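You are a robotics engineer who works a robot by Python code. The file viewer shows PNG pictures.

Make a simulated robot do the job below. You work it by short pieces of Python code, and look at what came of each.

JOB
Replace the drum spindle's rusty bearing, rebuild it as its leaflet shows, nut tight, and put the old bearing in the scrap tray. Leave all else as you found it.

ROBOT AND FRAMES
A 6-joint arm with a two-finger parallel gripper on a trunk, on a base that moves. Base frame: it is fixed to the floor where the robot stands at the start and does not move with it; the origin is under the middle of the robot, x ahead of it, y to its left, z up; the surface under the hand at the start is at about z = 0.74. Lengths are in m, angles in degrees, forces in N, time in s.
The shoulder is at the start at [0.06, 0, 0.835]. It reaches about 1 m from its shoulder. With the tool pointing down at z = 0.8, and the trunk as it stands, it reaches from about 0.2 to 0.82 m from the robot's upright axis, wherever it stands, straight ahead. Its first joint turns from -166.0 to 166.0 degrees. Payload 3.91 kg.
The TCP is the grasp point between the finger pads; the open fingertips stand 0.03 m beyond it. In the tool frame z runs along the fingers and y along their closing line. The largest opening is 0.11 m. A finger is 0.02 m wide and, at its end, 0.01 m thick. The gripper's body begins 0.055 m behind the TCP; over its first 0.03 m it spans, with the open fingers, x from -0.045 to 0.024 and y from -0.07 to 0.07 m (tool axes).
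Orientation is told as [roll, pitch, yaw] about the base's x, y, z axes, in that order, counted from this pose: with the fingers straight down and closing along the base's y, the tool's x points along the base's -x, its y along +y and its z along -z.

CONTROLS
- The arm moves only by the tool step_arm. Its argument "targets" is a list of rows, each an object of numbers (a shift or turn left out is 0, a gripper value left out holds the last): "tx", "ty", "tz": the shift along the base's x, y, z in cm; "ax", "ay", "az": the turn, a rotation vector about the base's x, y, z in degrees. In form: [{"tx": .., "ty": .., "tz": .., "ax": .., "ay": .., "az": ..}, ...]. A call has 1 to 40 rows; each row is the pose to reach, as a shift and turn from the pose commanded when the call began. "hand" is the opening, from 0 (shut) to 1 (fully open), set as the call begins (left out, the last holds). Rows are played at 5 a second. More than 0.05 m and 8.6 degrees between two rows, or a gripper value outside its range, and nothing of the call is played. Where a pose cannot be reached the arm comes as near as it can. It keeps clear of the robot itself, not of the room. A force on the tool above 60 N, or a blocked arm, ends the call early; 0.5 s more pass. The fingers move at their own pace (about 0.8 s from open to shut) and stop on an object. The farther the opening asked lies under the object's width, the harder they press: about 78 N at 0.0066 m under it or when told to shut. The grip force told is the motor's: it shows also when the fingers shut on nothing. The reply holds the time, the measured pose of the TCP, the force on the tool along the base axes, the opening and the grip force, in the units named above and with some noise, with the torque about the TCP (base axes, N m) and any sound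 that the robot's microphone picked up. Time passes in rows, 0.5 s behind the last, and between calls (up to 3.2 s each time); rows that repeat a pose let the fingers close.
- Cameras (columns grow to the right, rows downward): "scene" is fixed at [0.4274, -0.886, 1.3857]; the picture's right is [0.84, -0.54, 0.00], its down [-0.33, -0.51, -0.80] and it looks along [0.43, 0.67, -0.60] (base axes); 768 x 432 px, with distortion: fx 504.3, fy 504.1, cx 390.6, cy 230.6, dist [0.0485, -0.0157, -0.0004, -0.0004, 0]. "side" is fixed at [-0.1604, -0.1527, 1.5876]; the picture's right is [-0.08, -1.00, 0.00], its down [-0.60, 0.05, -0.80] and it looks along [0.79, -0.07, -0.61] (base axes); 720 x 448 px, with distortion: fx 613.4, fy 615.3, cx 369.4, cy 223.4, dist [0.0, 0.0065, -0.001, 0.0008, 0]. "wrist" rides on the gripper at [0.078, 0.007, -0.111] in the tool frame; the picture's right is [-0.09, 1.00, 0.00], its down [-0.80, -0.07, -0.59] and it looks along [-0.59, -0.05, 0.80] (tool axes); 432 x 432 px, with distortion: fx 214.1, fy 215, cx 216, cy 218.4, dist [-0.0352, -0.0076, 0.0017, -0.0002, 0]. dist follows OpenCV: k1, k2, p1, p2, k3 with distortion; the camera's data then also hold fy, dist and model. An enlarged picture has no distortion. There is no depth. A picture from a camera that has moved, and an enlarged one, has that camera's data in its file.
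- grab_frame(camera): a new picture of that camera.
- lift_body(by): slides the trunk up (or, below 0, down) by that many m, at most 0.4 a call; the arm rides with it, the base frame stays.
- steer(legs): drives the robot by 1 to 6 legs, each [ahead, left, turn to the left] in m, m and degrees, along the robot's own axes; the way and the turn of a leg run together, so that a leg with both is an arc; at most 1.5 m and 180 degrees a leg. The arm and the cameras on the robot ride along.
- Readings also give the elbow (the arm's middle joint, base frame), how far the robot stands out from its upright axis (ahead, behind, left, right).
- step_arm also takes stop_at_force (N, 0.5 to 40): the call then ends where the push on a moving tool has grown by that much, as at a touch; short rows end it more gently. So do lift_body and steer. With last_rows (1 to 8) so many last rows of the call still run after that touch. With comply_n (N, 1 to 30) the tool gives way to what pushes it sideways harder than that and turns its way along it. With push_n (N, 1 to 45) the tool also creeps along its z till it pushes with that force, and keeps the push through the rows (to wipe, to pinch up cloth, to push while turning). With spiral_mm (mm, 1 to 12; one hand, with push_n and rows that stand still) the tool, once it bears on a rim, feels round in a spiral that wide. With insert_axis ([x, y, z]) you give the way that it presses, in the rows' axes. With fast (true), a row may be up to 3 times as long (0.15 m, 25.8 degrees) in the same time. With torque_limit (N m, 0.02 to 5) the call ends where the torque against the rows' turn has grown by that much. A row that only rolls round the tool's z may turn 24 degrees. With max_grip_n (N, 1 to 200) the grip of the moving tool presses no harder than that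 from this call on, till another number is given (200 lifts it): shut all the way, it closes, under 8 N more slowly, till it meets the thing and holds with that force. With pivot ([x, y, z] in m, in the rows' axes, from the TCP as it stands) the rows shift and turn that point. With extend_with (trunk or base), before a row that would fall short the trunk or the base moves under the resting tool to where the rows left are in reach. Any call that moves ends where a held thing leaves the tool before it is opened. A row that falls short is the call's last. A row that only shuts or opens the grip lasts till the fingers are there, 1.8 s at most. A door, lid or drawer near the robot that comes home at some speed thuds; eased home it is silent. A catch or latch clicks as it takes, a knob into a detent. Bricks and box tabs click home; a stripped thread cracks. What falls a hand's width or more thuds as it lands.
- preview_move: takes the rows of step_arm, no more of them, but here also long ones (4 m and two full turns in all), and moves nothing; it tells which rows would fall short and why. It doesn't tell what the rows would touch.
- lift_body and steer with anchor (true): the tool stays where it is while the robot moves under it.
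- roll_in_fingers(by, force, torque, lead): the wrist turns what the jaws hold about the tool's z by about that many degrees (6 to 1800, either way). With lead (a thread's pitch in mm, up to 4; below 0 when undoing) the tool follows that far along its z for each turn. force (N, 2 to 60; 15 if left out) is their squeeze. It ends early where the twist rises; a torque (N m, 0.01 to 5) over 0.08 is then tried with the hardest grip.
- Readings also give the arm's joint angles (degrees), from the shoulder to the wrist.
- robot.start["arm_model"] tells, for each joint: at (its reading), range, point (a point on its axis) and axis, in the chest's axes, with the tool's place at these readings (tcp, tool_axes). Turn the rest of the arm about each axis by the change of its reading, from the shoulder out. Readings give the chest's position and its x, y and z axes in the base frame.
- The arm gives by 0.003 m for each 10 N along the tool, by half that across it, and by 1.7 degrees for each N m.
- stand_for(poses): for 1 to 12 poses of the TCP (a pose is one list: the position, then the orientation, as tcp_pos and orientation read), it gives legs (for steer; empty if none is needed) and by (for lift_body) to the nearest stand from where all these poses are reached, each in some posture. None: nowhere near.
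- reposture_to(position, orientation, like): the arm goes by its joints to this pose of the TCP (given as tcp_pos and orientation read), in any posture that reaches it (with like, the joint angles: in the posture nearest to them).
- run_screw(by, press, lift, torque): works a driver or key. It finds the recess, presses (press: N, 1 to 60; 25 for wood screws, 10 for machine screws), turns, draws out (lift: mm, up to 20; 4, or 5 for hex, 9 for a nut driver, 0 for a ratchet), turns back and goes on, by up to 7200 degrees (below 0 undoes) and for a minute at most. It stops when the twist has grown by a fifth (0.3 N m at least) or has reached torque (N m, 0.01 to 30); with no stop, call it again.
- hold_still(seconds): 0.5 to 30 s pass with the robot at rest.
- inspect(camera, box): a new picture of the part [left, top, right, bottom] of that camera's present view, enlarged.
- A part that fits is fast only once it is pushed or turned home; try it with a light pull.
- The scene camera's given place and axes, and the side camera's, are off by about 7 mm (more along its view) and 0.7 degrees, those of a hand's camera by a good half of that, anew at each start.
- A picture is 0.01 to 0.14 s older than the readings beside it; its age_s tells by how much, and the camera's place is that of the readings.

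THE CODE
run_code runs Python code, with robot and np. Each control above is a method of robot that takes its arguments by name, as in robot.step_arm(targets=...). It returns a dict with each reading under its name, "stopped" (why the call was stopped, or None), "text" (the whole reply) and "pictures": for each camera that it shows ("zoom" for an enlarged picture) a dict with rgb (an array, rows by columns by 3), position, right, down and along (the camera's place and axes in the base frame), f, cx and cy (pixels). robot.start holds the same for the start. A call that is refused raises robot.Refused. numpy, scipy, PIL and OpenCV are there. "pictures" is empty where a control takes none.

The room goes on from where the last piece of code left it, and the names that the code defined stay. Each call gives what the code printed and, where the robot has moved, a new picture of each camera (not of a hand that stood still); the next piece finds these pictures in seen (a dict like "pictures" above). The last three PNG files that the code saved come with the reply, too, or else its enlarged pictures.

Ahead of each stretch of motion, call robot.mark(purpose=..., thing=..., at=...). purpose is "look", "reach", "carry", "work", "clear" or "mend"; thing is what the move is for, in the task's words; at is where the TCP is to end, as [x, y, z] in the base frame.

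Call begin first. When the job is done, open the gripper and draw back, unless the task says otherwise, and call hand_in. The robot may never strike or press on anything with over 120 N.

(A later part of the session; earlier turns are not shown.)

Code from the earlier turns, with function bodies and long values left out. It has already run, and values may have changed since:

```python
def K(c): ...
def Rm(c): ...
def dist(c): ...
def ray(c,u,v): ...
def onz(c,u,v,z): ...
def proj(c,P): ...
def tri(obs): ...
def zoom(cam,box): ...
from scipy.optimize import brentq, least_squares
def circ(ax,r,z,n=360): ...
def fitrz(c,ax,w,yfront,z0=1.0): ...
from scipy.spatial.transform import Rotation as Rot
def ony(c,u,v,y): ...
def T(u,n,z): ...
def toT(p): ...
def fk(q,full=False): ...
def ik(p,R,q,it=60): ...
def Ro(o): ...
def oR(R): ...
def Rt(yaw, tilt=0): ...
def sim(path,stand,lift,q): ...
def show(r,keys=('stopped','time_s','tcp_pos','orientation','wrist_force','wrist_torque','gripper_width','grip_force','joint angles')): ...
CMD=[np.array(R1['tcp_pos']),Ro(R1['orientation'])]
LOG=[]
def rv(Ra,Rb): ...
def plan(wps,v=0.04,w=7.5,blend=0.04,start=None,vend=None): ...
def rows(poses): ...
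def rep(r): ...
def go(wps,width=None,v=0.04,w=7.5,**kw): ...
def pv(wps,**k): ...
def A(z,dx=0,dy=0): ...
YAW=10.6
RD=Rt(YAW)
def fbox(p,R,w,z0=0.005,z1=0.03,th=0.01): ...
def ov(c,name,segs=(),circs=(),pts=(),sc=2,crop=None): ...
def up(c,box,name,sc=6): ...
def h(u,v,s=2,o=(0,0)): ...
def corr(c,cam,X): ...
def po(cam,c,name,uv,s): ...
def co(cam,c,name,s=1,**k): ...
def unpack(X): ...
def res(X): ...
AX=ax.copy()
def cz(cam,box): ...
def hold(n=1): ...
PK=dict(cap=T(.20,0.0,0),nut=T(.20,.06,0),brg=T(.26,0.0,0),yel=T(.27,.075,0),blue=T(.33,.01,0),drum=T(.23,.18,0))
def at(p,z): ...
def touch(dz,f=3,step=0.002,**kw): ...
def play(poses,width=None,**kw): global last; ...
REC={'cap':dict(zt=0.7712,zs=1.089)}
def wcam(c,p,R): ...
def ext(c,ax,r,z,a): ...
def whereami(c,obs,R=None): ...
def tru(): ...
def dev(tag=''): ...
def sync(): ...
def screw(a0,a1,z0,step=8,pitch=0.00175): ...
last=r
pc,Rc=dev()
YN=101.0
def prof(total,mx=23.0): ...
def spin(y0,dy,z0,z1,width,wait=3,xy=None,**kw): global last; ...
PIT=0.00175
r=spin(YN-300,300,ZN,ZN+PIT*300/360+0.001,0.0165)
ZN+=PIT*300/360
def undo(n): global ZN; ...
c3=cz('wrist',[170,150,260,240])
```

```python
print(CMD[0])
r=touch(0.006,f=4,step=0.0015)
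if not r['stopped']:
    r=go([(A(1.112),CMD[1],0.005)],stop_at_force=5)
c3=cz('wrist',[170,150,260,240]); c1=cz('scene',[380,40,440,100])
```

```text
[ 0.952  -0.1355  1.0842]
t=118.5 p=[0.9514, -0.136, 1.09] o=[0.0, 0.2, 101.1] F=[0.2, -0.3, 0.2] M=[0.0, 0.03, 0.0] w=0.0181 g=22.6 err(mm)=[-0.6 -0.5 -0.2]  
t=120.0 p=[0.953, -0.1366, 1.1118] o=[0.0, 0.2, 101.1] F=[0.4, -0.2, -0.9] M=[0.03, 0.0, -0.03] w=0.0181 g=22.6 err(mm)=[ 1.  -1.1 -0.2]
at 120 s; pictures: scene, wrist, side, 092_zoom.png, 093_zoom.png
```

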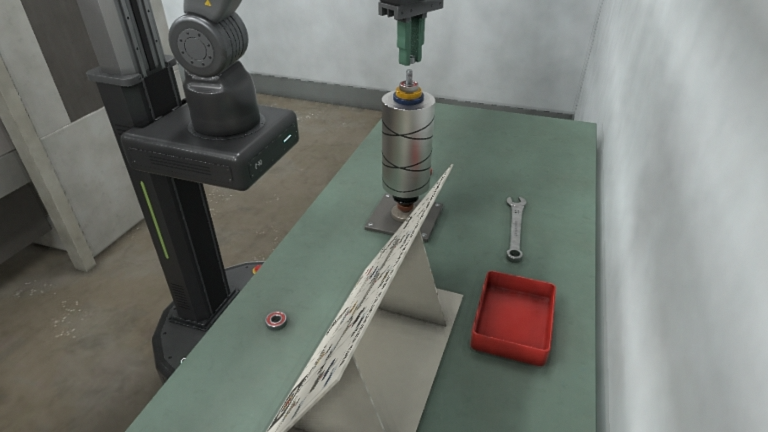

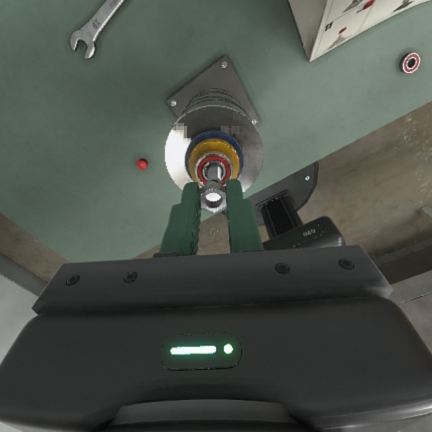

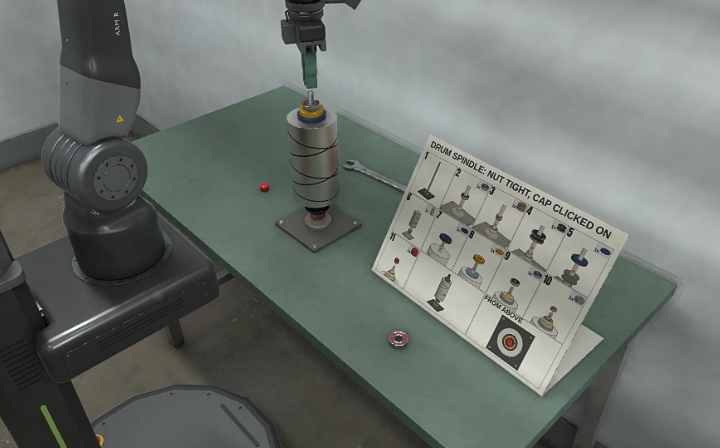

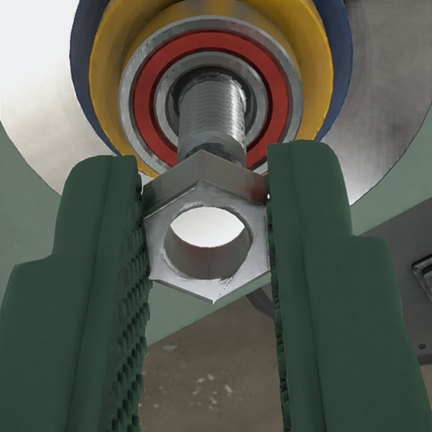

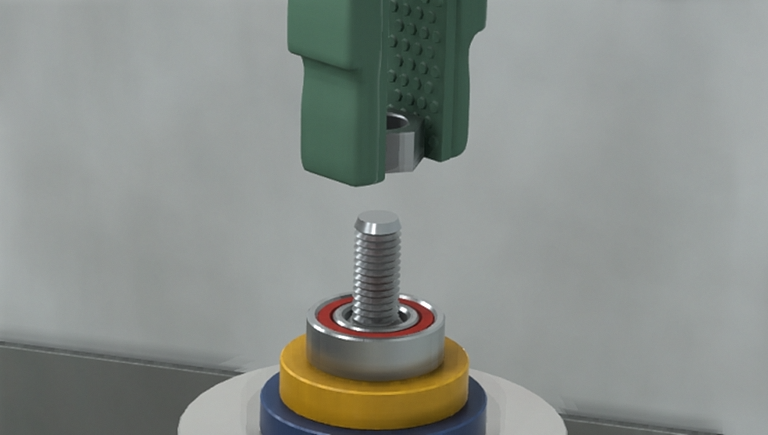

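```python
NUTV=(c3,c1)
def park(name,thing,zt,wopen,zhi=1.105):
    p=PK[name]
    robot.mark(purpose='carry',thing=thing,at=at(p,zt).tolist())
    r=go([(at(p,zhi),RD),(at(p,zt+0.03),RD),(at(p,zt+0.005),RD,0.02)])
    r=touch(-0.010)
    REC.setdefault(name,{})['zt']=CMD[0][2]; REC[name]['view']=cz('wrist',[140,120,290,270]); dev()
    if not r['stopped']: print('no touch'); return False
    robot.mark(purpose='clear',thing=thing,at=CMD[0].tolist())
    play(hold(1),width=wopen); return True
def back(name,thing,z,width,zhi=1.115):
    robot.mark(purpose='reach',thing=thing,at=A(z).tolist())
    return go([(at(CMD[0],CMD[0][2]+0.03),RD,0.025),(at(CMD[0],zhi),RD),(A(zhi),RD),(A(z+0.02),RD,0.025),(A(z),RD,0.01)],width=width)
if park('nut','nut',0.771,0.036):
    back('brg','upper bearing',1.0637,0.05); dev()
c1=cz('scene',[375,50,445,120]); c2=cz('side',[280,75,340,135]); c3=cz('wrist',[150,130,280,260])
```

```text
t=125.1 p=[1.147, -0.0556, 0.775] o=[-0.2, 0.1, 10.9] F=[-0.1, 0.5, -0.2] M=[-0.02, -0.01, -0.02] w=0.0181 g=22.3 err(mm)=[ 1.8  0.6 -1. ]  
t=126.5 p=[1.1469, -0.0577, 0.7699] o=[-0.1, 0.1, 10.9] F=[0.0, -0.3, 1.8] M=[0.05, -0.04, 0.0] w=0.0181 g=22.4 err(mm)=[ 1.7 -1.5  0. ] STOP:stopped in row 5: the force on the tool changed by as much as was asked; the commanded pose now lies on the row's line, as far along as the tool got 
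 true [ 1.1478 -0.0562  0.7702] true-cmd mm [2.59 0.06 0.32] deg [-0.12  0.03  0.25]
t=127.9 p=[1.1451, -0.0566, 0.7709] o=[-0.1, 0.1, 10.9] F=[0.5, 0.5, -0.4] M=[0.0, 0.0, 0.02] w=0.0362 g=0.0 err(mm)=[-0.1 -0.4  1. ]  {'mean force': [-0.15, 0.14, 0.25]}
t=132.3 p=[0.9514, -0.1369, 1.0656] o=[-0.2, 0.1, 10.8] F=[-0.5, 0.8, 1.2] M=[-0.01, 0.01, 0.02] w=0.0501 g=0.2 err(mm)=[-0.6 -1.4  1.9]  
 true [ 0.9527 -0.1367  1.0643] true-cmd mm [ 0.74 -1.23  0.59] deg [-0.12  0.06  0.24]
at 132 s; pictures: scene, wrist, side, 102_zoom.png, 103_zoom.png, 104_zoom.png
```

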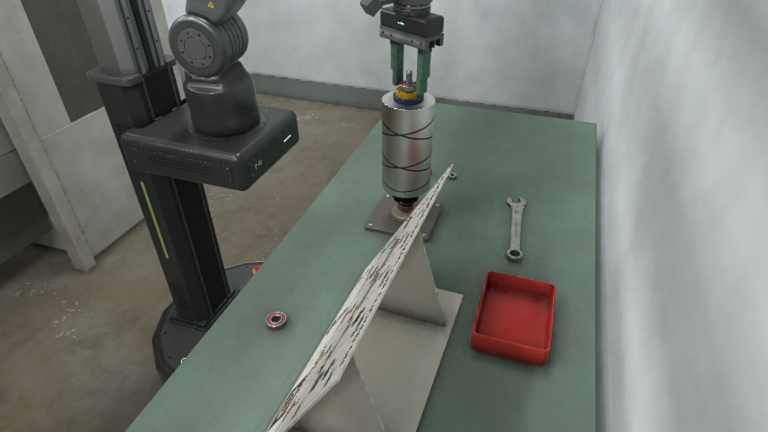

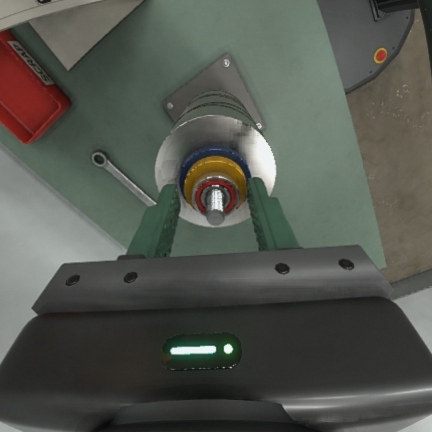

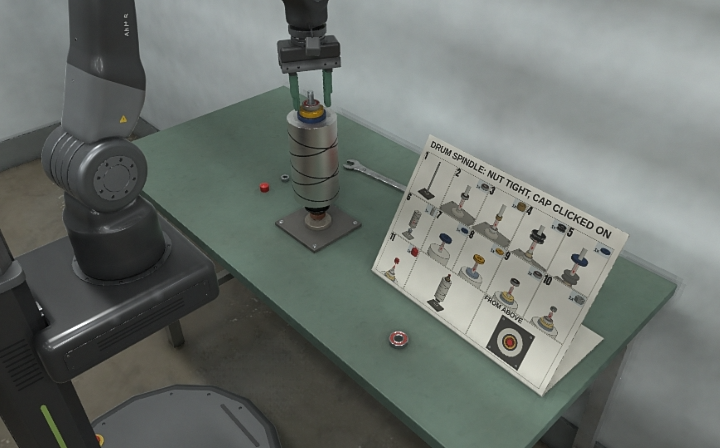

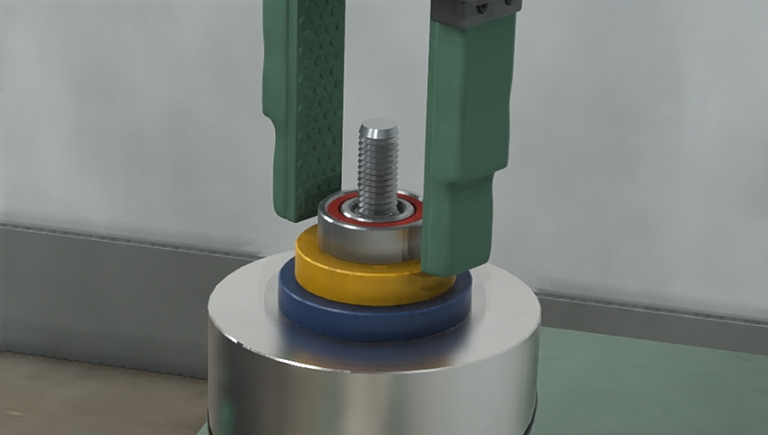

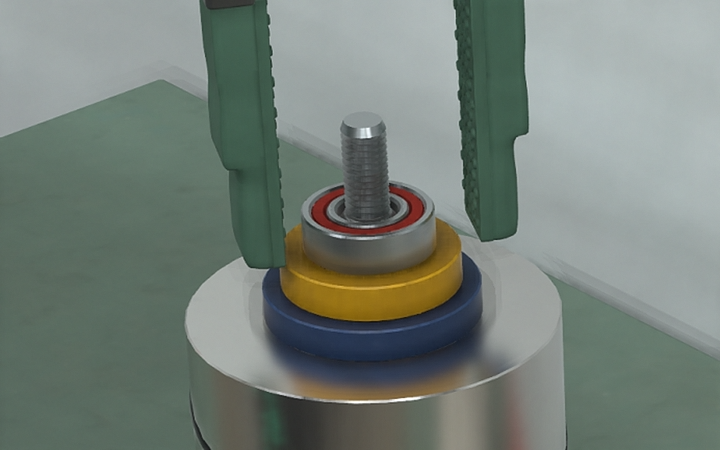

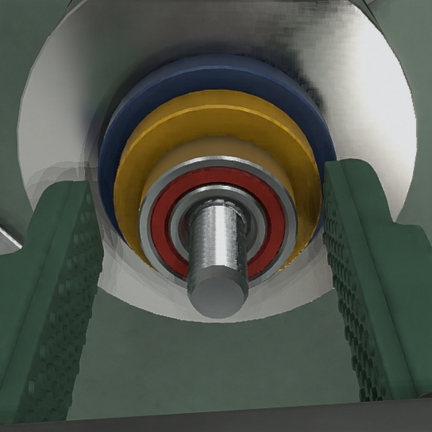

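```python
CMD[1]=Rt(YAW+0.25)
pw=whereami(c3,[((.0175,1.0437),dict(L=139,R=297,T=156)),((.024,1.0322),dict(L=114,R=322,T=105)),((.05,1.0136),dict(L=18,R=417,B=323))])
CMD[0]=CMD[0]+np.array([0.0002,-0.001,0.0008])
r=play([(A(1.0637),RD)]*4,width=0.031)
BRGV=cz('wrist',[150,130,280,260])
robot.mark(purpose='carry',thing='upper bearing',at=A(1.11).tolist())
if np.abs(r['wrist_force']).max()<6:
    r=go([(A(1.068),RD,0.003),(A(1.11),RD,0.012)],stop_at_force=15)
c1=cz('scene',[375,40,445,110]); c3=cz('wrist',[150,130,280,260])
```

```text
true-cmd mm [-0.2  -1.99  2.52] res [-0.9  0.9  0.7  0.4 -0.6 -0.1 -0.   0.2 -0.8]
t=133.8 p=[0.9522, -0.1354, 1.0637] o=[-0.1, 0.2, 10.4] F=[0.4, -1.7, 3.8] M=[-0.03, 0.01, 0.04] w=0.0335 g=29.3 err(mm)=[0.2 0.1 0. ]  {'mean force': [0.03, 0.52, 1.4]}
t=136.3 p=[0.9522, -0.136, 1.1097] o=[0.0, 0.2, 10.4] F=[-0.5, -1.0, -0.7] M=[0.01, 0.01, -0.02] w=0.0335 g=29.2 err(mm)=[ 0.2 -0.5 -0.3]
at 136 s; pictures: scene, wrist, side, 107_zoom.png, 109_zoom.png, 110_zoom.png
```

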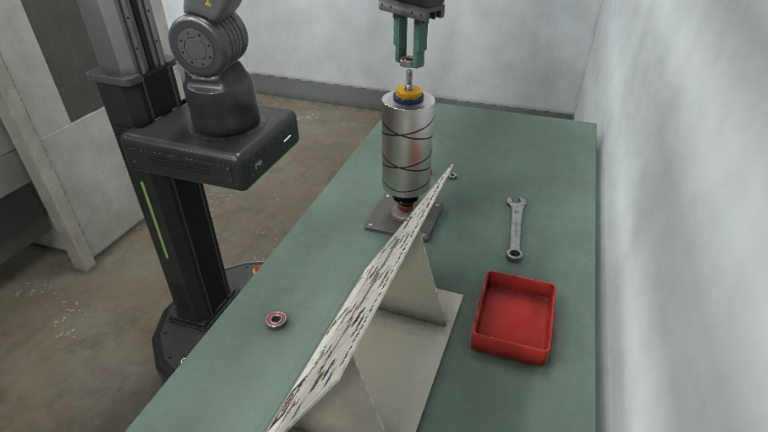

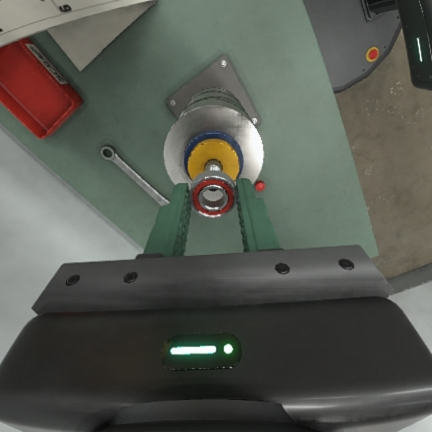

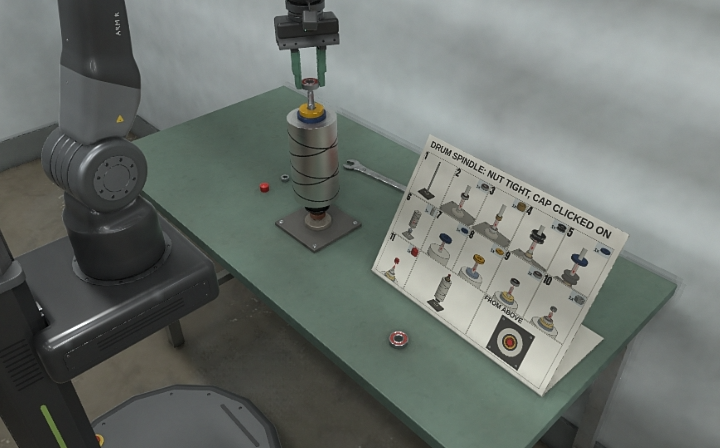

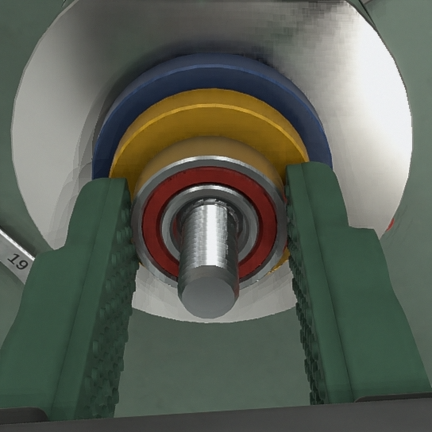

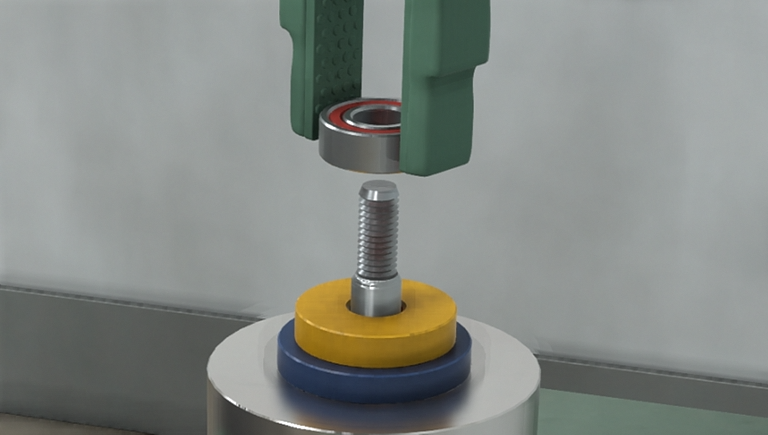

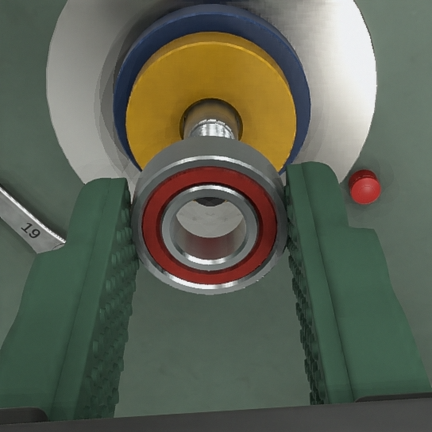

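```python
REC['brg']=dict(zs=1.0637,held=c3)
def take(name,thing,z,wgrip,zhi=1.11):
    r=play(hold(3),width=wgrip)
    REC.setdefault(name,{})['zs']=z; REC[name]['on']=cz('wrist',[140,120,290,270])
    if np.abs(r['wrist_force']).max()>7: print('loaded'); return False
    robot.mark(purpose='carry',thing=thing,at=A(zhi).tolist())
    r=go([(A(z+0.004),RD,0.003),(A(zhi),RD,0.02)])
    REC[name]['held']=cz('wrist',[140,120,290,270]); return not r['stopped']
if park('brg','upper bearing',0.7725,0.05):
    back('yel','yellow disc',1.0543,0.064); dev()
    take('yel','yellow disc',1.0543,0.044)
c1=cz('scene',[375,40,445,110])
```

```text
t=140.7 p=[1.1539, 0.0284, 0.7768] o=[0.0, 0.3, 10.4] F=[-0.2, 0.1, -0.3] M=[-0.01, 0.0, 0.01] w=0.0335 g=29.4 err(mm)=[-0.1  0.3 -0.7]  
t=142.3 p=[1.1541, 0.0284, 0.7719] o=[0.0, 0.3, 10.4] F=[-0.2, -0.3, 0.4] M=[-0.01, 0.0, -0.02] w=0.0335 g=29.4 err(mm)=[0.1 0.3 0. ] STOP:stopped in row 5: the force on the tool changed by as much as was asked; the commanded pose now lies on the row's line, as far along as the tool got 
 true [1.1557 0.0284 0.7708] true-cmd mm [ 1.7   0.25 -1.1 ] deg [-0.06  0.27 -0.13]
t=143.0 p=[1.1537, 0.028, 0.772] o=[0.0, 0.3, 10.3] F=[-0.7, -0.3, -0.1] M=[-0.01, 0.02, 0.02] w=0.0504 g=0.1 err(mm)=[-0.3 -0.1  0.1]  {'mean force': [0.04, -0.15, -0.34]}
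t=147.7 p=[0.952, -0.137, 1.0544] o=[0.0, 0.3, 10.5] F=[-0.4, -0.2, -0.2] M=[0.03, 0.0, -0.03] w=0.0643 g=0.1 err(mm)=[ 0.  -1.5  0.1]  
 true [ 0.9546 -0.1361  1.0541] true-cmd mm [ 2.62 -0.67 -0.17] deg [-0.    0.4  -0.24]
t=149.0 p=[0.9515, -0.1361, 1.0541] o=[0.2, 0.1, 10.4] F=[-1.4, 1.8, 0.6] M=[0.08, 0.03, 0.02] w=0.046 g=28.6 err(mm)=[-0.5 -0.6 -0.2]  {'mean force': [-0.77, 1.1, 0.37]}
t=151.4 p=[0.9513, -0.1362, 1.108] o=[0.1, 0.1, 10.4] F=[-0.6, 0.5, 0.8] M=[-0.03, -0.02, 0.03] w=0.046 g=28.5 err(mm)=[-0.7 -0.7 -2. ]
at 151 s; pictures: scene, wrist, side, 120_zoom.png, 122_zoom.png, 123_zoom.png
```

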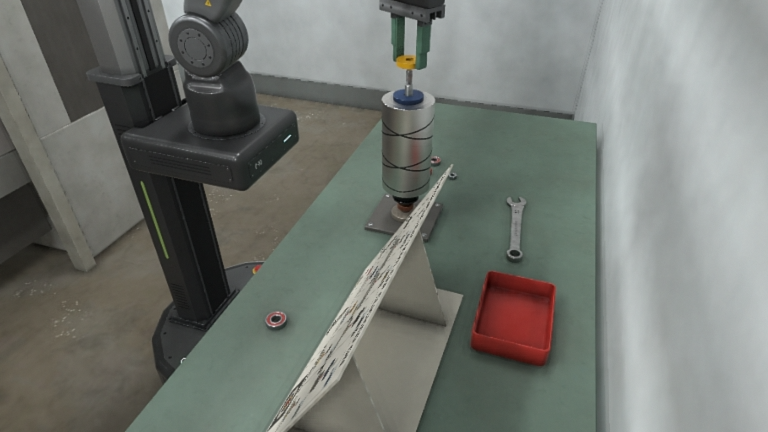

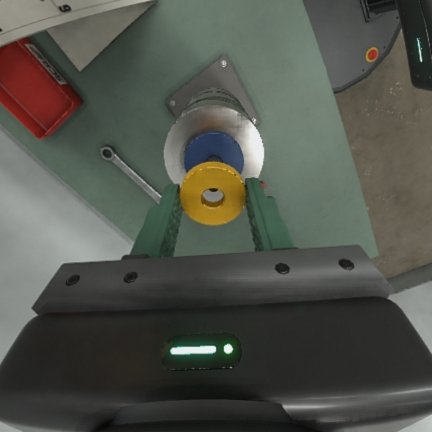

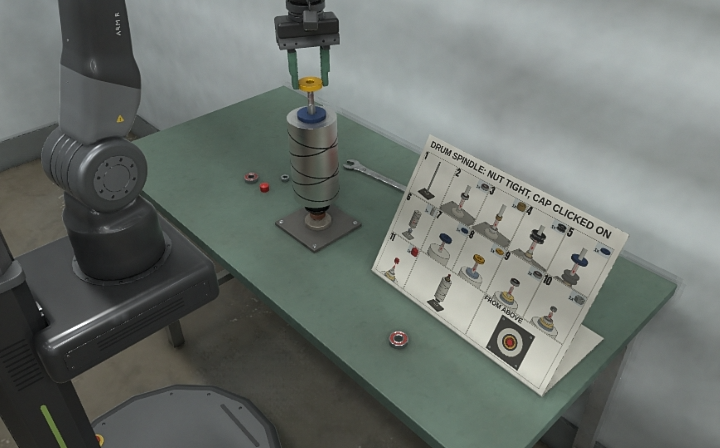

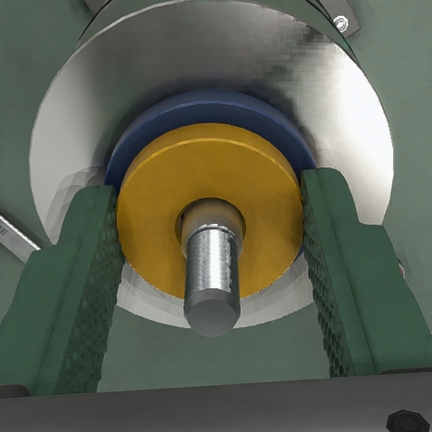

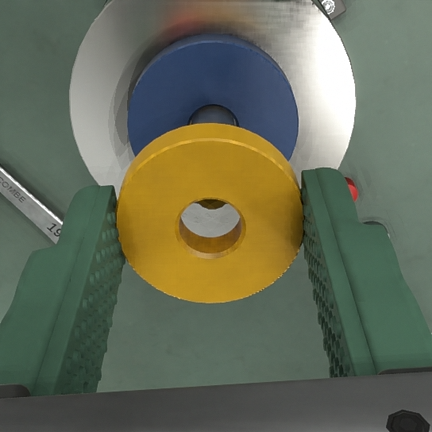

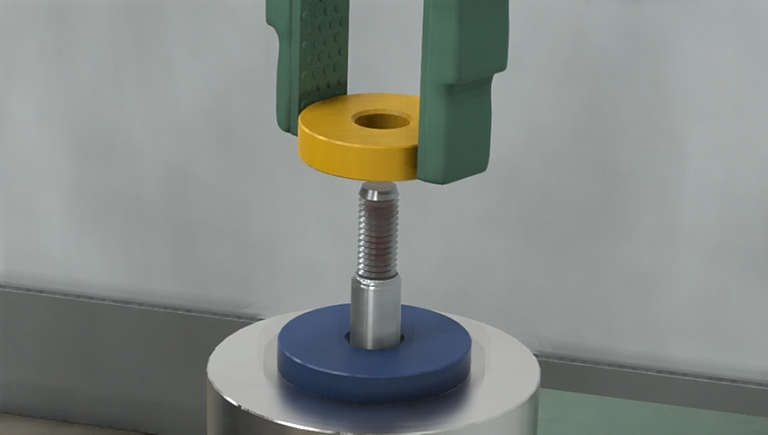

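```python
if park('yel','yellow disc',0.772,0.064,zhi=1.12):
    back('blue','upper blue disc',1.045,0.074); dev()
    take('blue','upper blue disc',1.045,0.054,zhi=1.113)
c1=cz('scene',[375,40,445,110])
```

```text
t=155.5 p=[1.2107, -0.0224, 0.7754] o=[0.1, 0.2, 10.4] F=[0.9, -0.5, 0.1] M=[-0.01, 0.01, -0.02] w=0.046 g=28.2 err(mm)=[ 1.7  1.4 -1.6]  
t=156.9 p=[1.2085, -0.024, 0.7708] o=[0.1, 0.2, 10.4] F=[0.4, 0.2, 1.3] M=[0.0, -0.04, 0.03] w=0.046 g=28.4 err(mm)=[-0.5 -0.2  0. ] STOP:stopped in row 5: the force on the tool changed by as much as was asked; the commanded pose now lies on the row's line, as far along as the tool got 
 true [ 1.2105 -0.0222  0.7703] true-cmd mm [ 1.48  1.64 -0.54] deg [ 0.04  0.31 -0.27]
t=158.3 p=[1.2084, -0.0241, 0.7708] o=[0.1, 0.4, 10.5] F=[-0.4, 0.1, -0.2] M=[-0.01, -0.01, 0.0] w=0.0643 g=0.1 err(mm)=[-0.6 -0.3  0. ]  {'mean force': [0.14, 0.1, -0.09]}
t=163.9 p=[0.9519, -0.1353, 1.0459] o=[-0.1, 0.1, 10.4] F=[0.7, -0.3, 1.1] M=[0.04, 0.0, 0.02] w=0.0745 g=0.0 err(mm)=[-0.1  0.2  0.9]  
 true [ 0.9546 -0.1341  1.046 ] true-cmd mm [2.61 1.34 1.03] deg [-0.02  0.11 -0.28]
t=165.0 p=[0.9514, -0.1356, 1.0454] o=[0.0, 0.1, 10.4] F=[0.0, -0.9, -0.5] M=[0.0, -0.03, -0.02] w=0.0563 g=22.3 err(mm)=[-0.6 -0.1  0.4]  {'mean force': [0.01, 0.01, -0.07]}
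t=166.7 p=[0.9516, -0.1363, 1.1133] o=[0.0, 0.1, 10.4] F=[0.4, -0.5, -0.6] M=[0.03, 0.0, 0.01] w=0.0563 g=22.4 err(mm)=[-0.4 -0.8  0.3]
at 167 s; pictures: scene, wrist, side, 133_zoom.png, 135_zoom.png, 136_zoom.png
```

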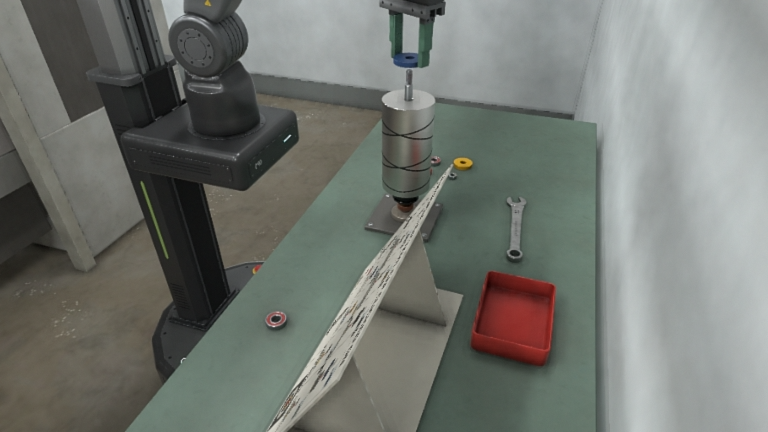

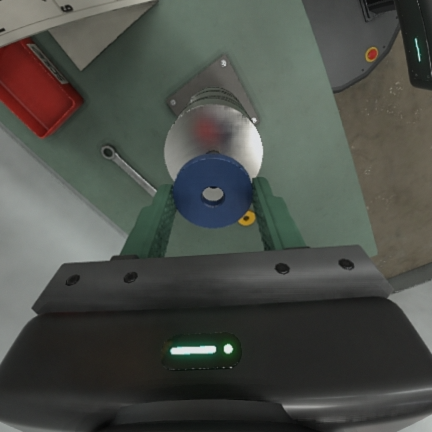

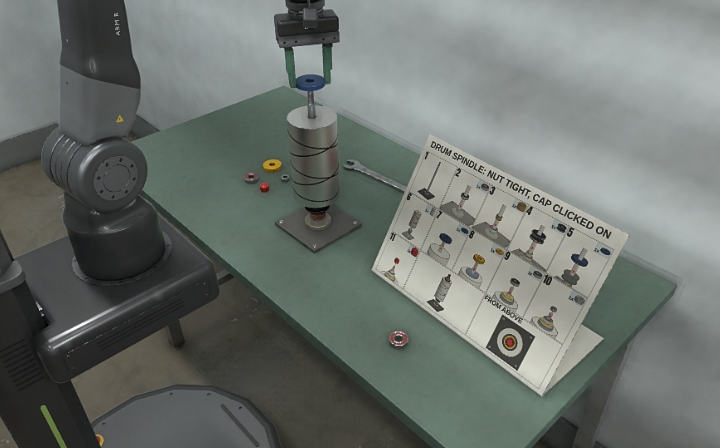

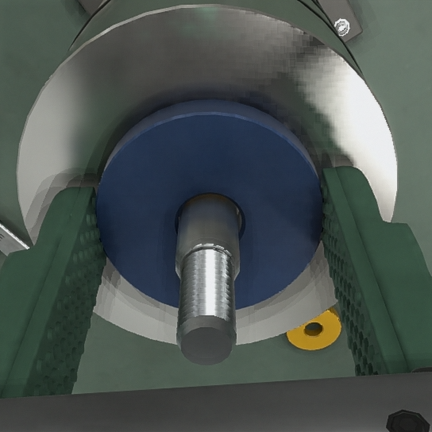

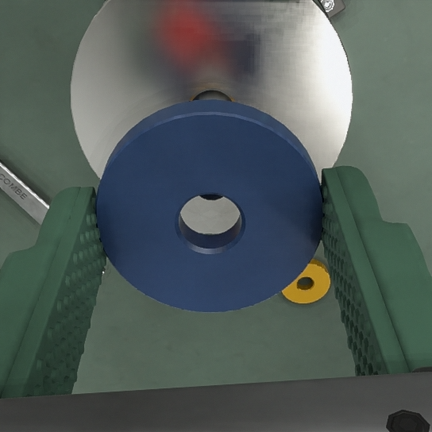

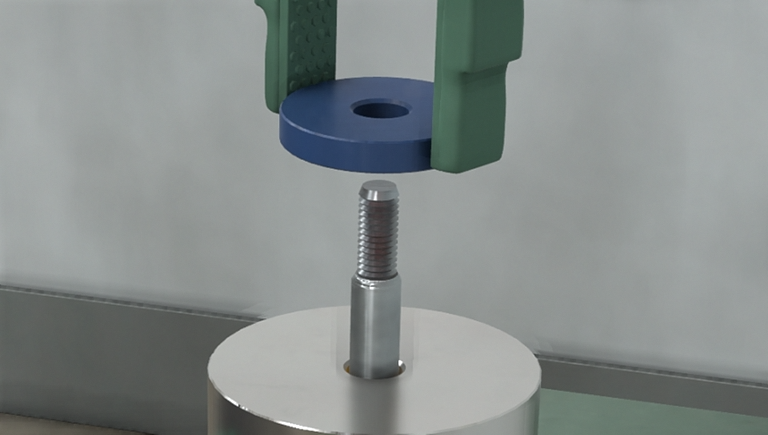

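```python
if park('blue','upper blue disc',0.772,0.072,zhi=1.12):
    robot.mark(purpose='reach',thing='drum',at=A(1.019).tolist())
    r=go([(at(CMD[0],0.80),RD,0.025),(at(CMD[0],0.86),RD)]) if False else None
    ps=plan([(at(CMD[0],0.80),RD,0.025),(at(CMD[0],1.115),RD),(A(1.115),RD),(A(1.06),RD,0.025),(A(1.019),RD,0.012)])
    r=play(ps[:4]); r=play(ps[4:],width=0.11); dev()
c1=cz('scene',[360,40,460,140]); c2=cz('side',[265,60,360,155]); c3=cz('wrist',[100,100,330,330])
```

```text
t=171.9 p=[1.2153, 0.0663, 0.778] o=[0.0, 0.2, 10.4] F=[-0.3, -1.1, -1.0] M=[-0.02, 0.0, 0.0] w=0.0562 g=22.4 err(mm)=[0.6 1.9 1. ]  
t=173.4 p=[1.2144, 0.0645, 0.7709] o=[0.0, 0.2, 10.4] F=[0.7, 0.4, 0.4] M=[-0.02, 0.02, 0.01] w=0.0562 g=22.6 err(mm)=[-0.3  0.1  0. ] STOP:stopped in row 5: the force on the tool changed by as much as was asked; the commanded pose now lies on the row's line, as far along as the tool got 
 true [1.217  0.0648 0.771 ] true-cmd mm [2.26 0.4  0.07] deg [ 0.01  0.3  -0.2 ]
t=174.2 p=[1.2146, 0.0658, 0.7724] o=[0.0, 0.4, 10.3] F=[0.2, -0.2, 0.3] M=[0.01, 0.01, 0.0] w=0.0721 g=0.0 err(mm)=[-0.1  1.4  1.5]  {'mean force': [-0.05, -0.13, -0.11]}
t=175.5 p=[1.2148, 0.066, 0.8776] o=[-0.1, 0.4, 10.5] F=[-0.1, 0.0, -0.1] M=[-0.01, 0.01, -0.01] w=0.0721 g=0.0 err(mm)=[ 0.1  1.6 -0.7]  
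t=180.0 p=[0.9505, -0.1354, 1.0187] o=[-0.1, 0.4, 10.5] F=[-0.2, 0.0, 0.2] M=[0.01, 0.03, 0.01] w=0.1103 g=0.0 err(mm)=[-1.5  0.1 -0.3]  
 true [ 0.9529 -0.134   1.0176] true-cmd mm [ 0.9   1.48 -1.37] deg [ 0.05  0.26 -0.21]
at 180 s; pictures: scene, wrist, side, 146_zoom.png, 147_zoom.png, 148_zoom.png
```

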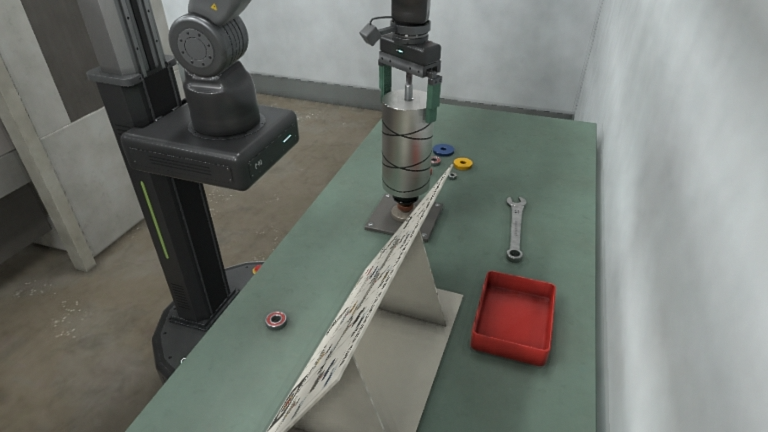

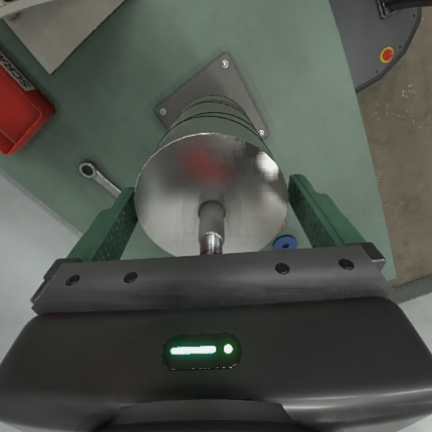

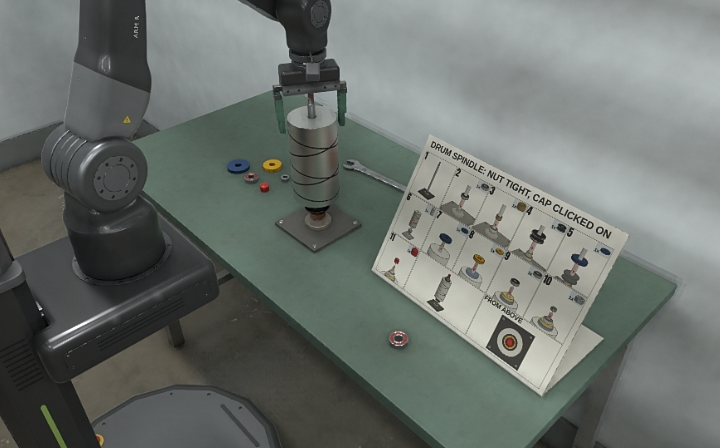

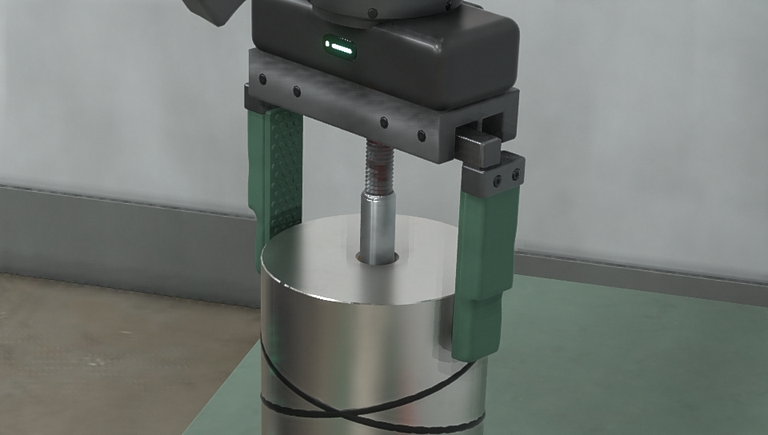

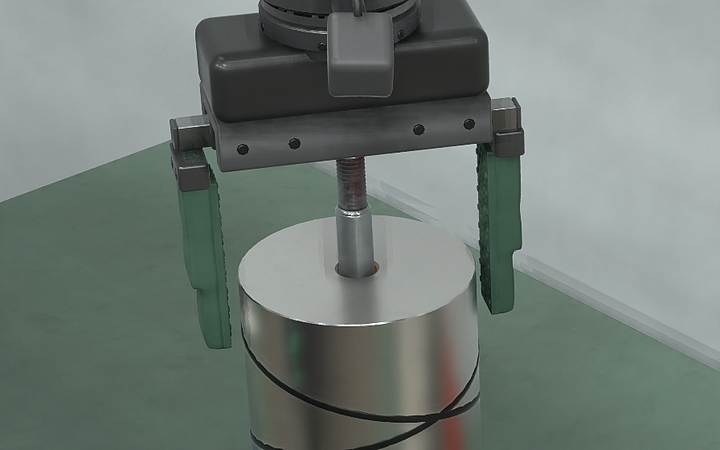

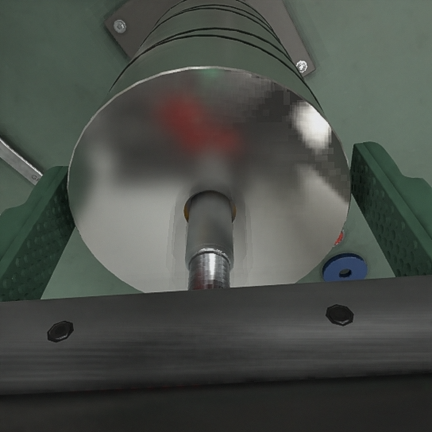

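```python
CMD[1]=Rot.from_rotvec(np.radians([0,0.25,-0.2])).as_matrix()@RD
r=play([(A(1.019),RD)]*4,width=0.09)
REC['drum']=dict(zs=1.019,on=cz('wrist',[100,100,330,330]))
robot.mark(purpose='carry',thing='drum',at=A(1.28).tolist())
if np.abs(r['wrist_force']).max()<8:
    r=go([(A(1.035),RD,0.005)])
    print(r['wrist_force'],r['wrist_torque'])
    if np.abs(r['wrist_force'][:2]).max()<5 and not r['stopped']:
        pv([(A(1.28),RD,0.022)])
        r=go([(A(1.28),RD,0.022)]); dev()
c1=cz('scene',[360,0,460,100]); c2=cz('side',[265,20,360,115]); c3=cz('wrist',[100,100,330,330])
```

```text
t=180.9 p=[0.9525, -0.1344, 1.0207] o=[-0.3, -0.1, 10.5] F=[0.8, -0.6, 1.4] M=[0.0, 0.03, -0.01] w=0.0996 g=74.8 err(mm)=[0.5 1.1 1.7]  {'mean force': [-0.11, -0.16, 1.51]}
t=183.0 p=[0.9527, -0.136, 1.0353] o=[-0.2, -0.1, 10.5] F=[-1.2, 0.1, -13.6] M=[0.02, 0.07, -0.02] w=0.0996 g=75.3 err(mm)=[ 0.7 -0.5  0.3]  
[-1.2, 0.1, -13.6] [0.02, 0.07, -0.02]
13 every row is in reach
t=186.1 p=[0.9529, -0.1347, 1.2795] o=[-0.2, -0.1, 10.5] F=[0.0, 0.3, -13.1] M=[0.02, -0.01, -0.01] w=0.0996 g=74.6 err(mm)=[ 0.9  0.8 -0.5]  
 true [ 0.9543 -0.1349  1.2793] true-cmd mm [ 2.3   0.61 -0.69] deg [-0.13 -0.1  -0.15]
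at 186 s; pictures: scene, wrist, side, 156_zoom.png, 157_zoom.png, 158_zoom.png
```

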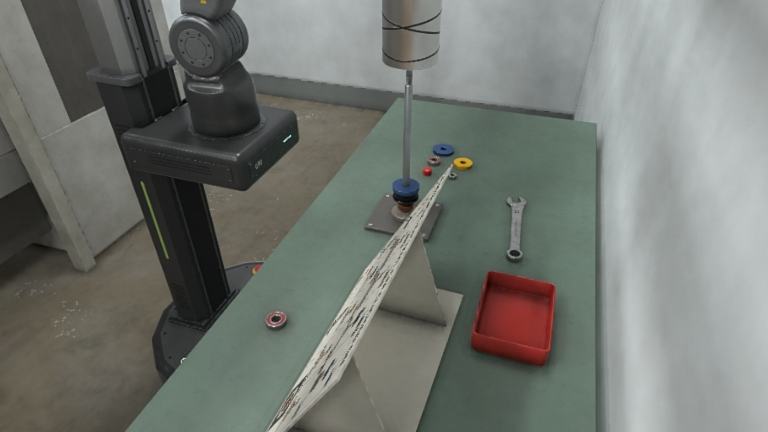

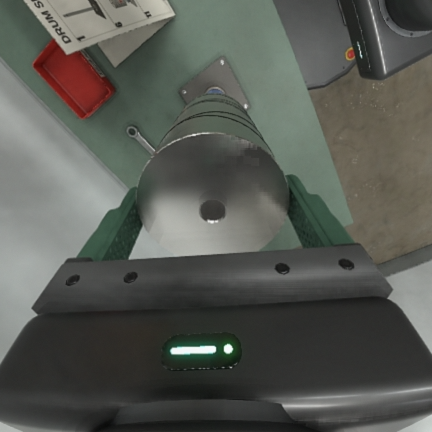

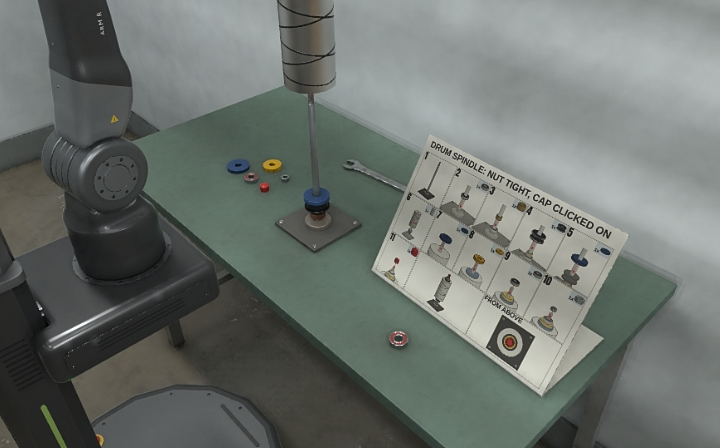

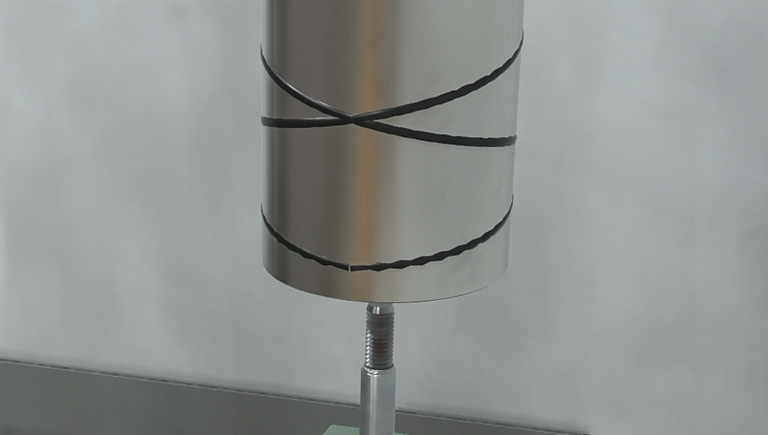

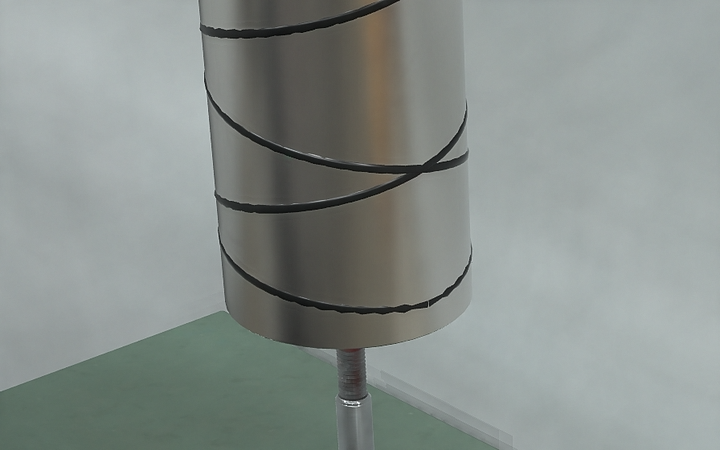

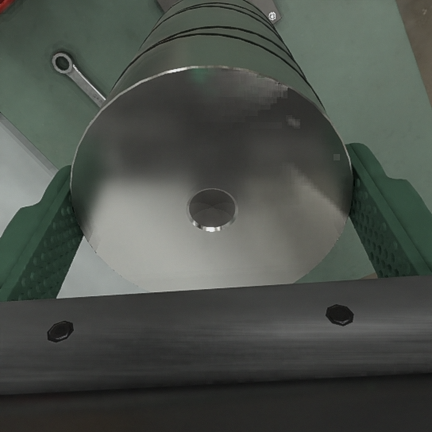

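```python
REC['drum'].update(held=c3,sc=c1,sd=c2)
def fitcirc(obs,r,x0,fixz=None):
    f=lambda p:[ext(c,p[:2],r,p[2] if fixz is None else fixz,a)-v for c,d in obs for a,v in d.items()]
    s=least_squares(f,x0,x_scale=.01); return s.x,np.round(s.fun,1)
db,e=fitcirc([(c1,dict(L=263,R=508,B=302)),(c2,dict(L=226,R=472,B=349))],.05,A(1.085)); print(db,e,(db[:2]-AX)*1000)
if db[2]>1.078:
    p=PK['drum']; w=[(at(p,1.275),RD,0.03),(at(p,0.97),RD,0.035),(at(p,0.94),RD,0.015)]
    pv(w)
    robot.mark(purpose='carry',thing='drum',at=at(p,0.934).tolist())
    r=go(w); r=touch(-0.016,f=9)
    dev()
c1=cz('scene',[440,60,560,200]); c3=cz('wrist',[100,100,330,330])
```

```text
[ 0.9529 -0.1363  1.0863] [-0.6  0.5  0.6 -0.7  0.6 -0.6] [ 0.9556 -0.837 ]
23 every row is in reach
t=191.7 p=[1.244, -0.1302, 0.938] o=[-0.3, -0.1, 10.5] F=[-0.9, 0.1, -13.8] M=[0.0, 0.0, 0.0] w=0.0996 g=74.5 err(mm)=[-0.   0.4 -2. ]  
t=193.5 p=[1.2441, -0.1303, 0.9338] o=[-0.3, 0.0, 10.5] F=[-0.4, -0.3, -10.8] M=[-0.01, 0.03, -0.02] w=0.0996 g=74.6 err(mm)=[ 0.1  0.3 -0. ] STOP:stopped in row 7: the force on the tool changed by as much as was asked; the commanded pose now lies on the row's line, as far along as the tool got 
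 true [ 1.2444 -0.1298  0.9333] true-cmd mm [ 0.44  0.82 -0.45] deg [-0.23  0.08 -0.25]
at 194 s; pictures: scene, wrist, side, 164_zoom.png, 165_zoom.png
```

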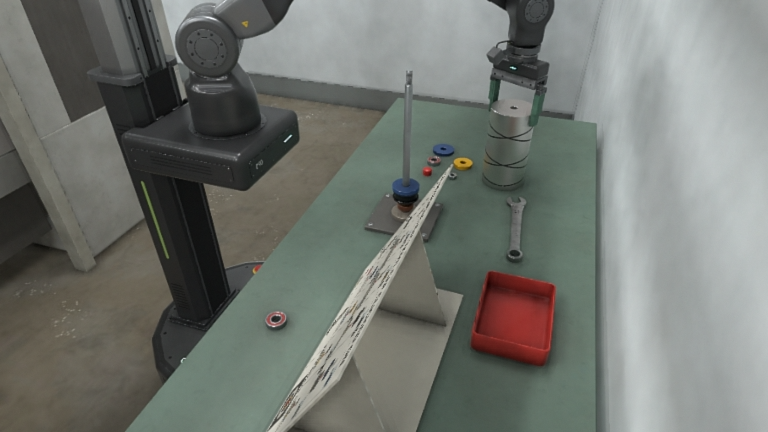

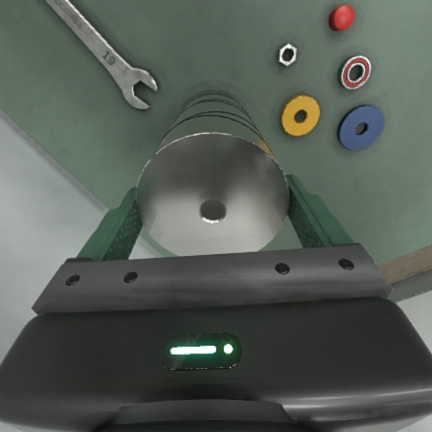

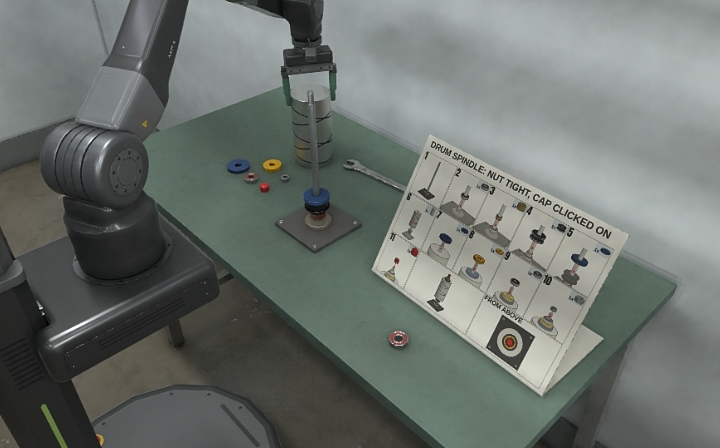

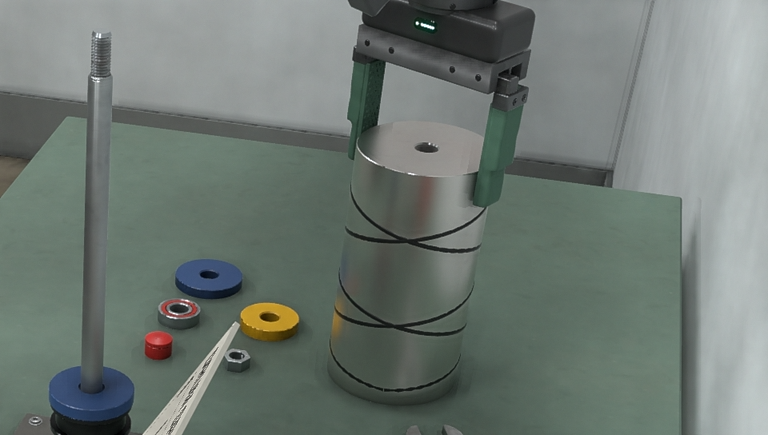

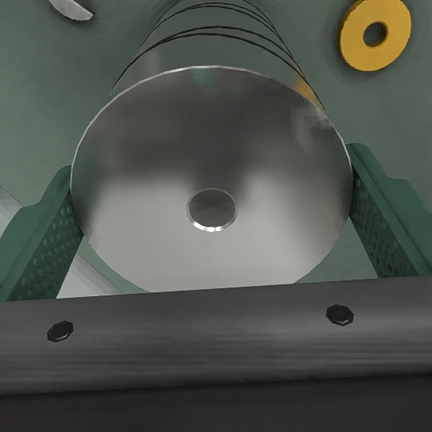

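```python
REC['drum']['zt']=CMD[0][2]
e1=cz('scene',[380,172,432,222]); e2=cz('side',[295,183,345,230])
print(e1['f'],e2['f'])
cs=[circ(AX,.029,.8261),circ(AX,.029,.8170),circ(AX,.0277,.7949),circ(AX,.0175,.780),circ(AX,.0175,.7695),circ(AX,.03,.758)]
ov(e1,'a.png',circs=cs); ov(e2,'b.png',circs=cs)
```

```text
4387.8 5891.5
at 194 s; pictures: a.png, b.png
```

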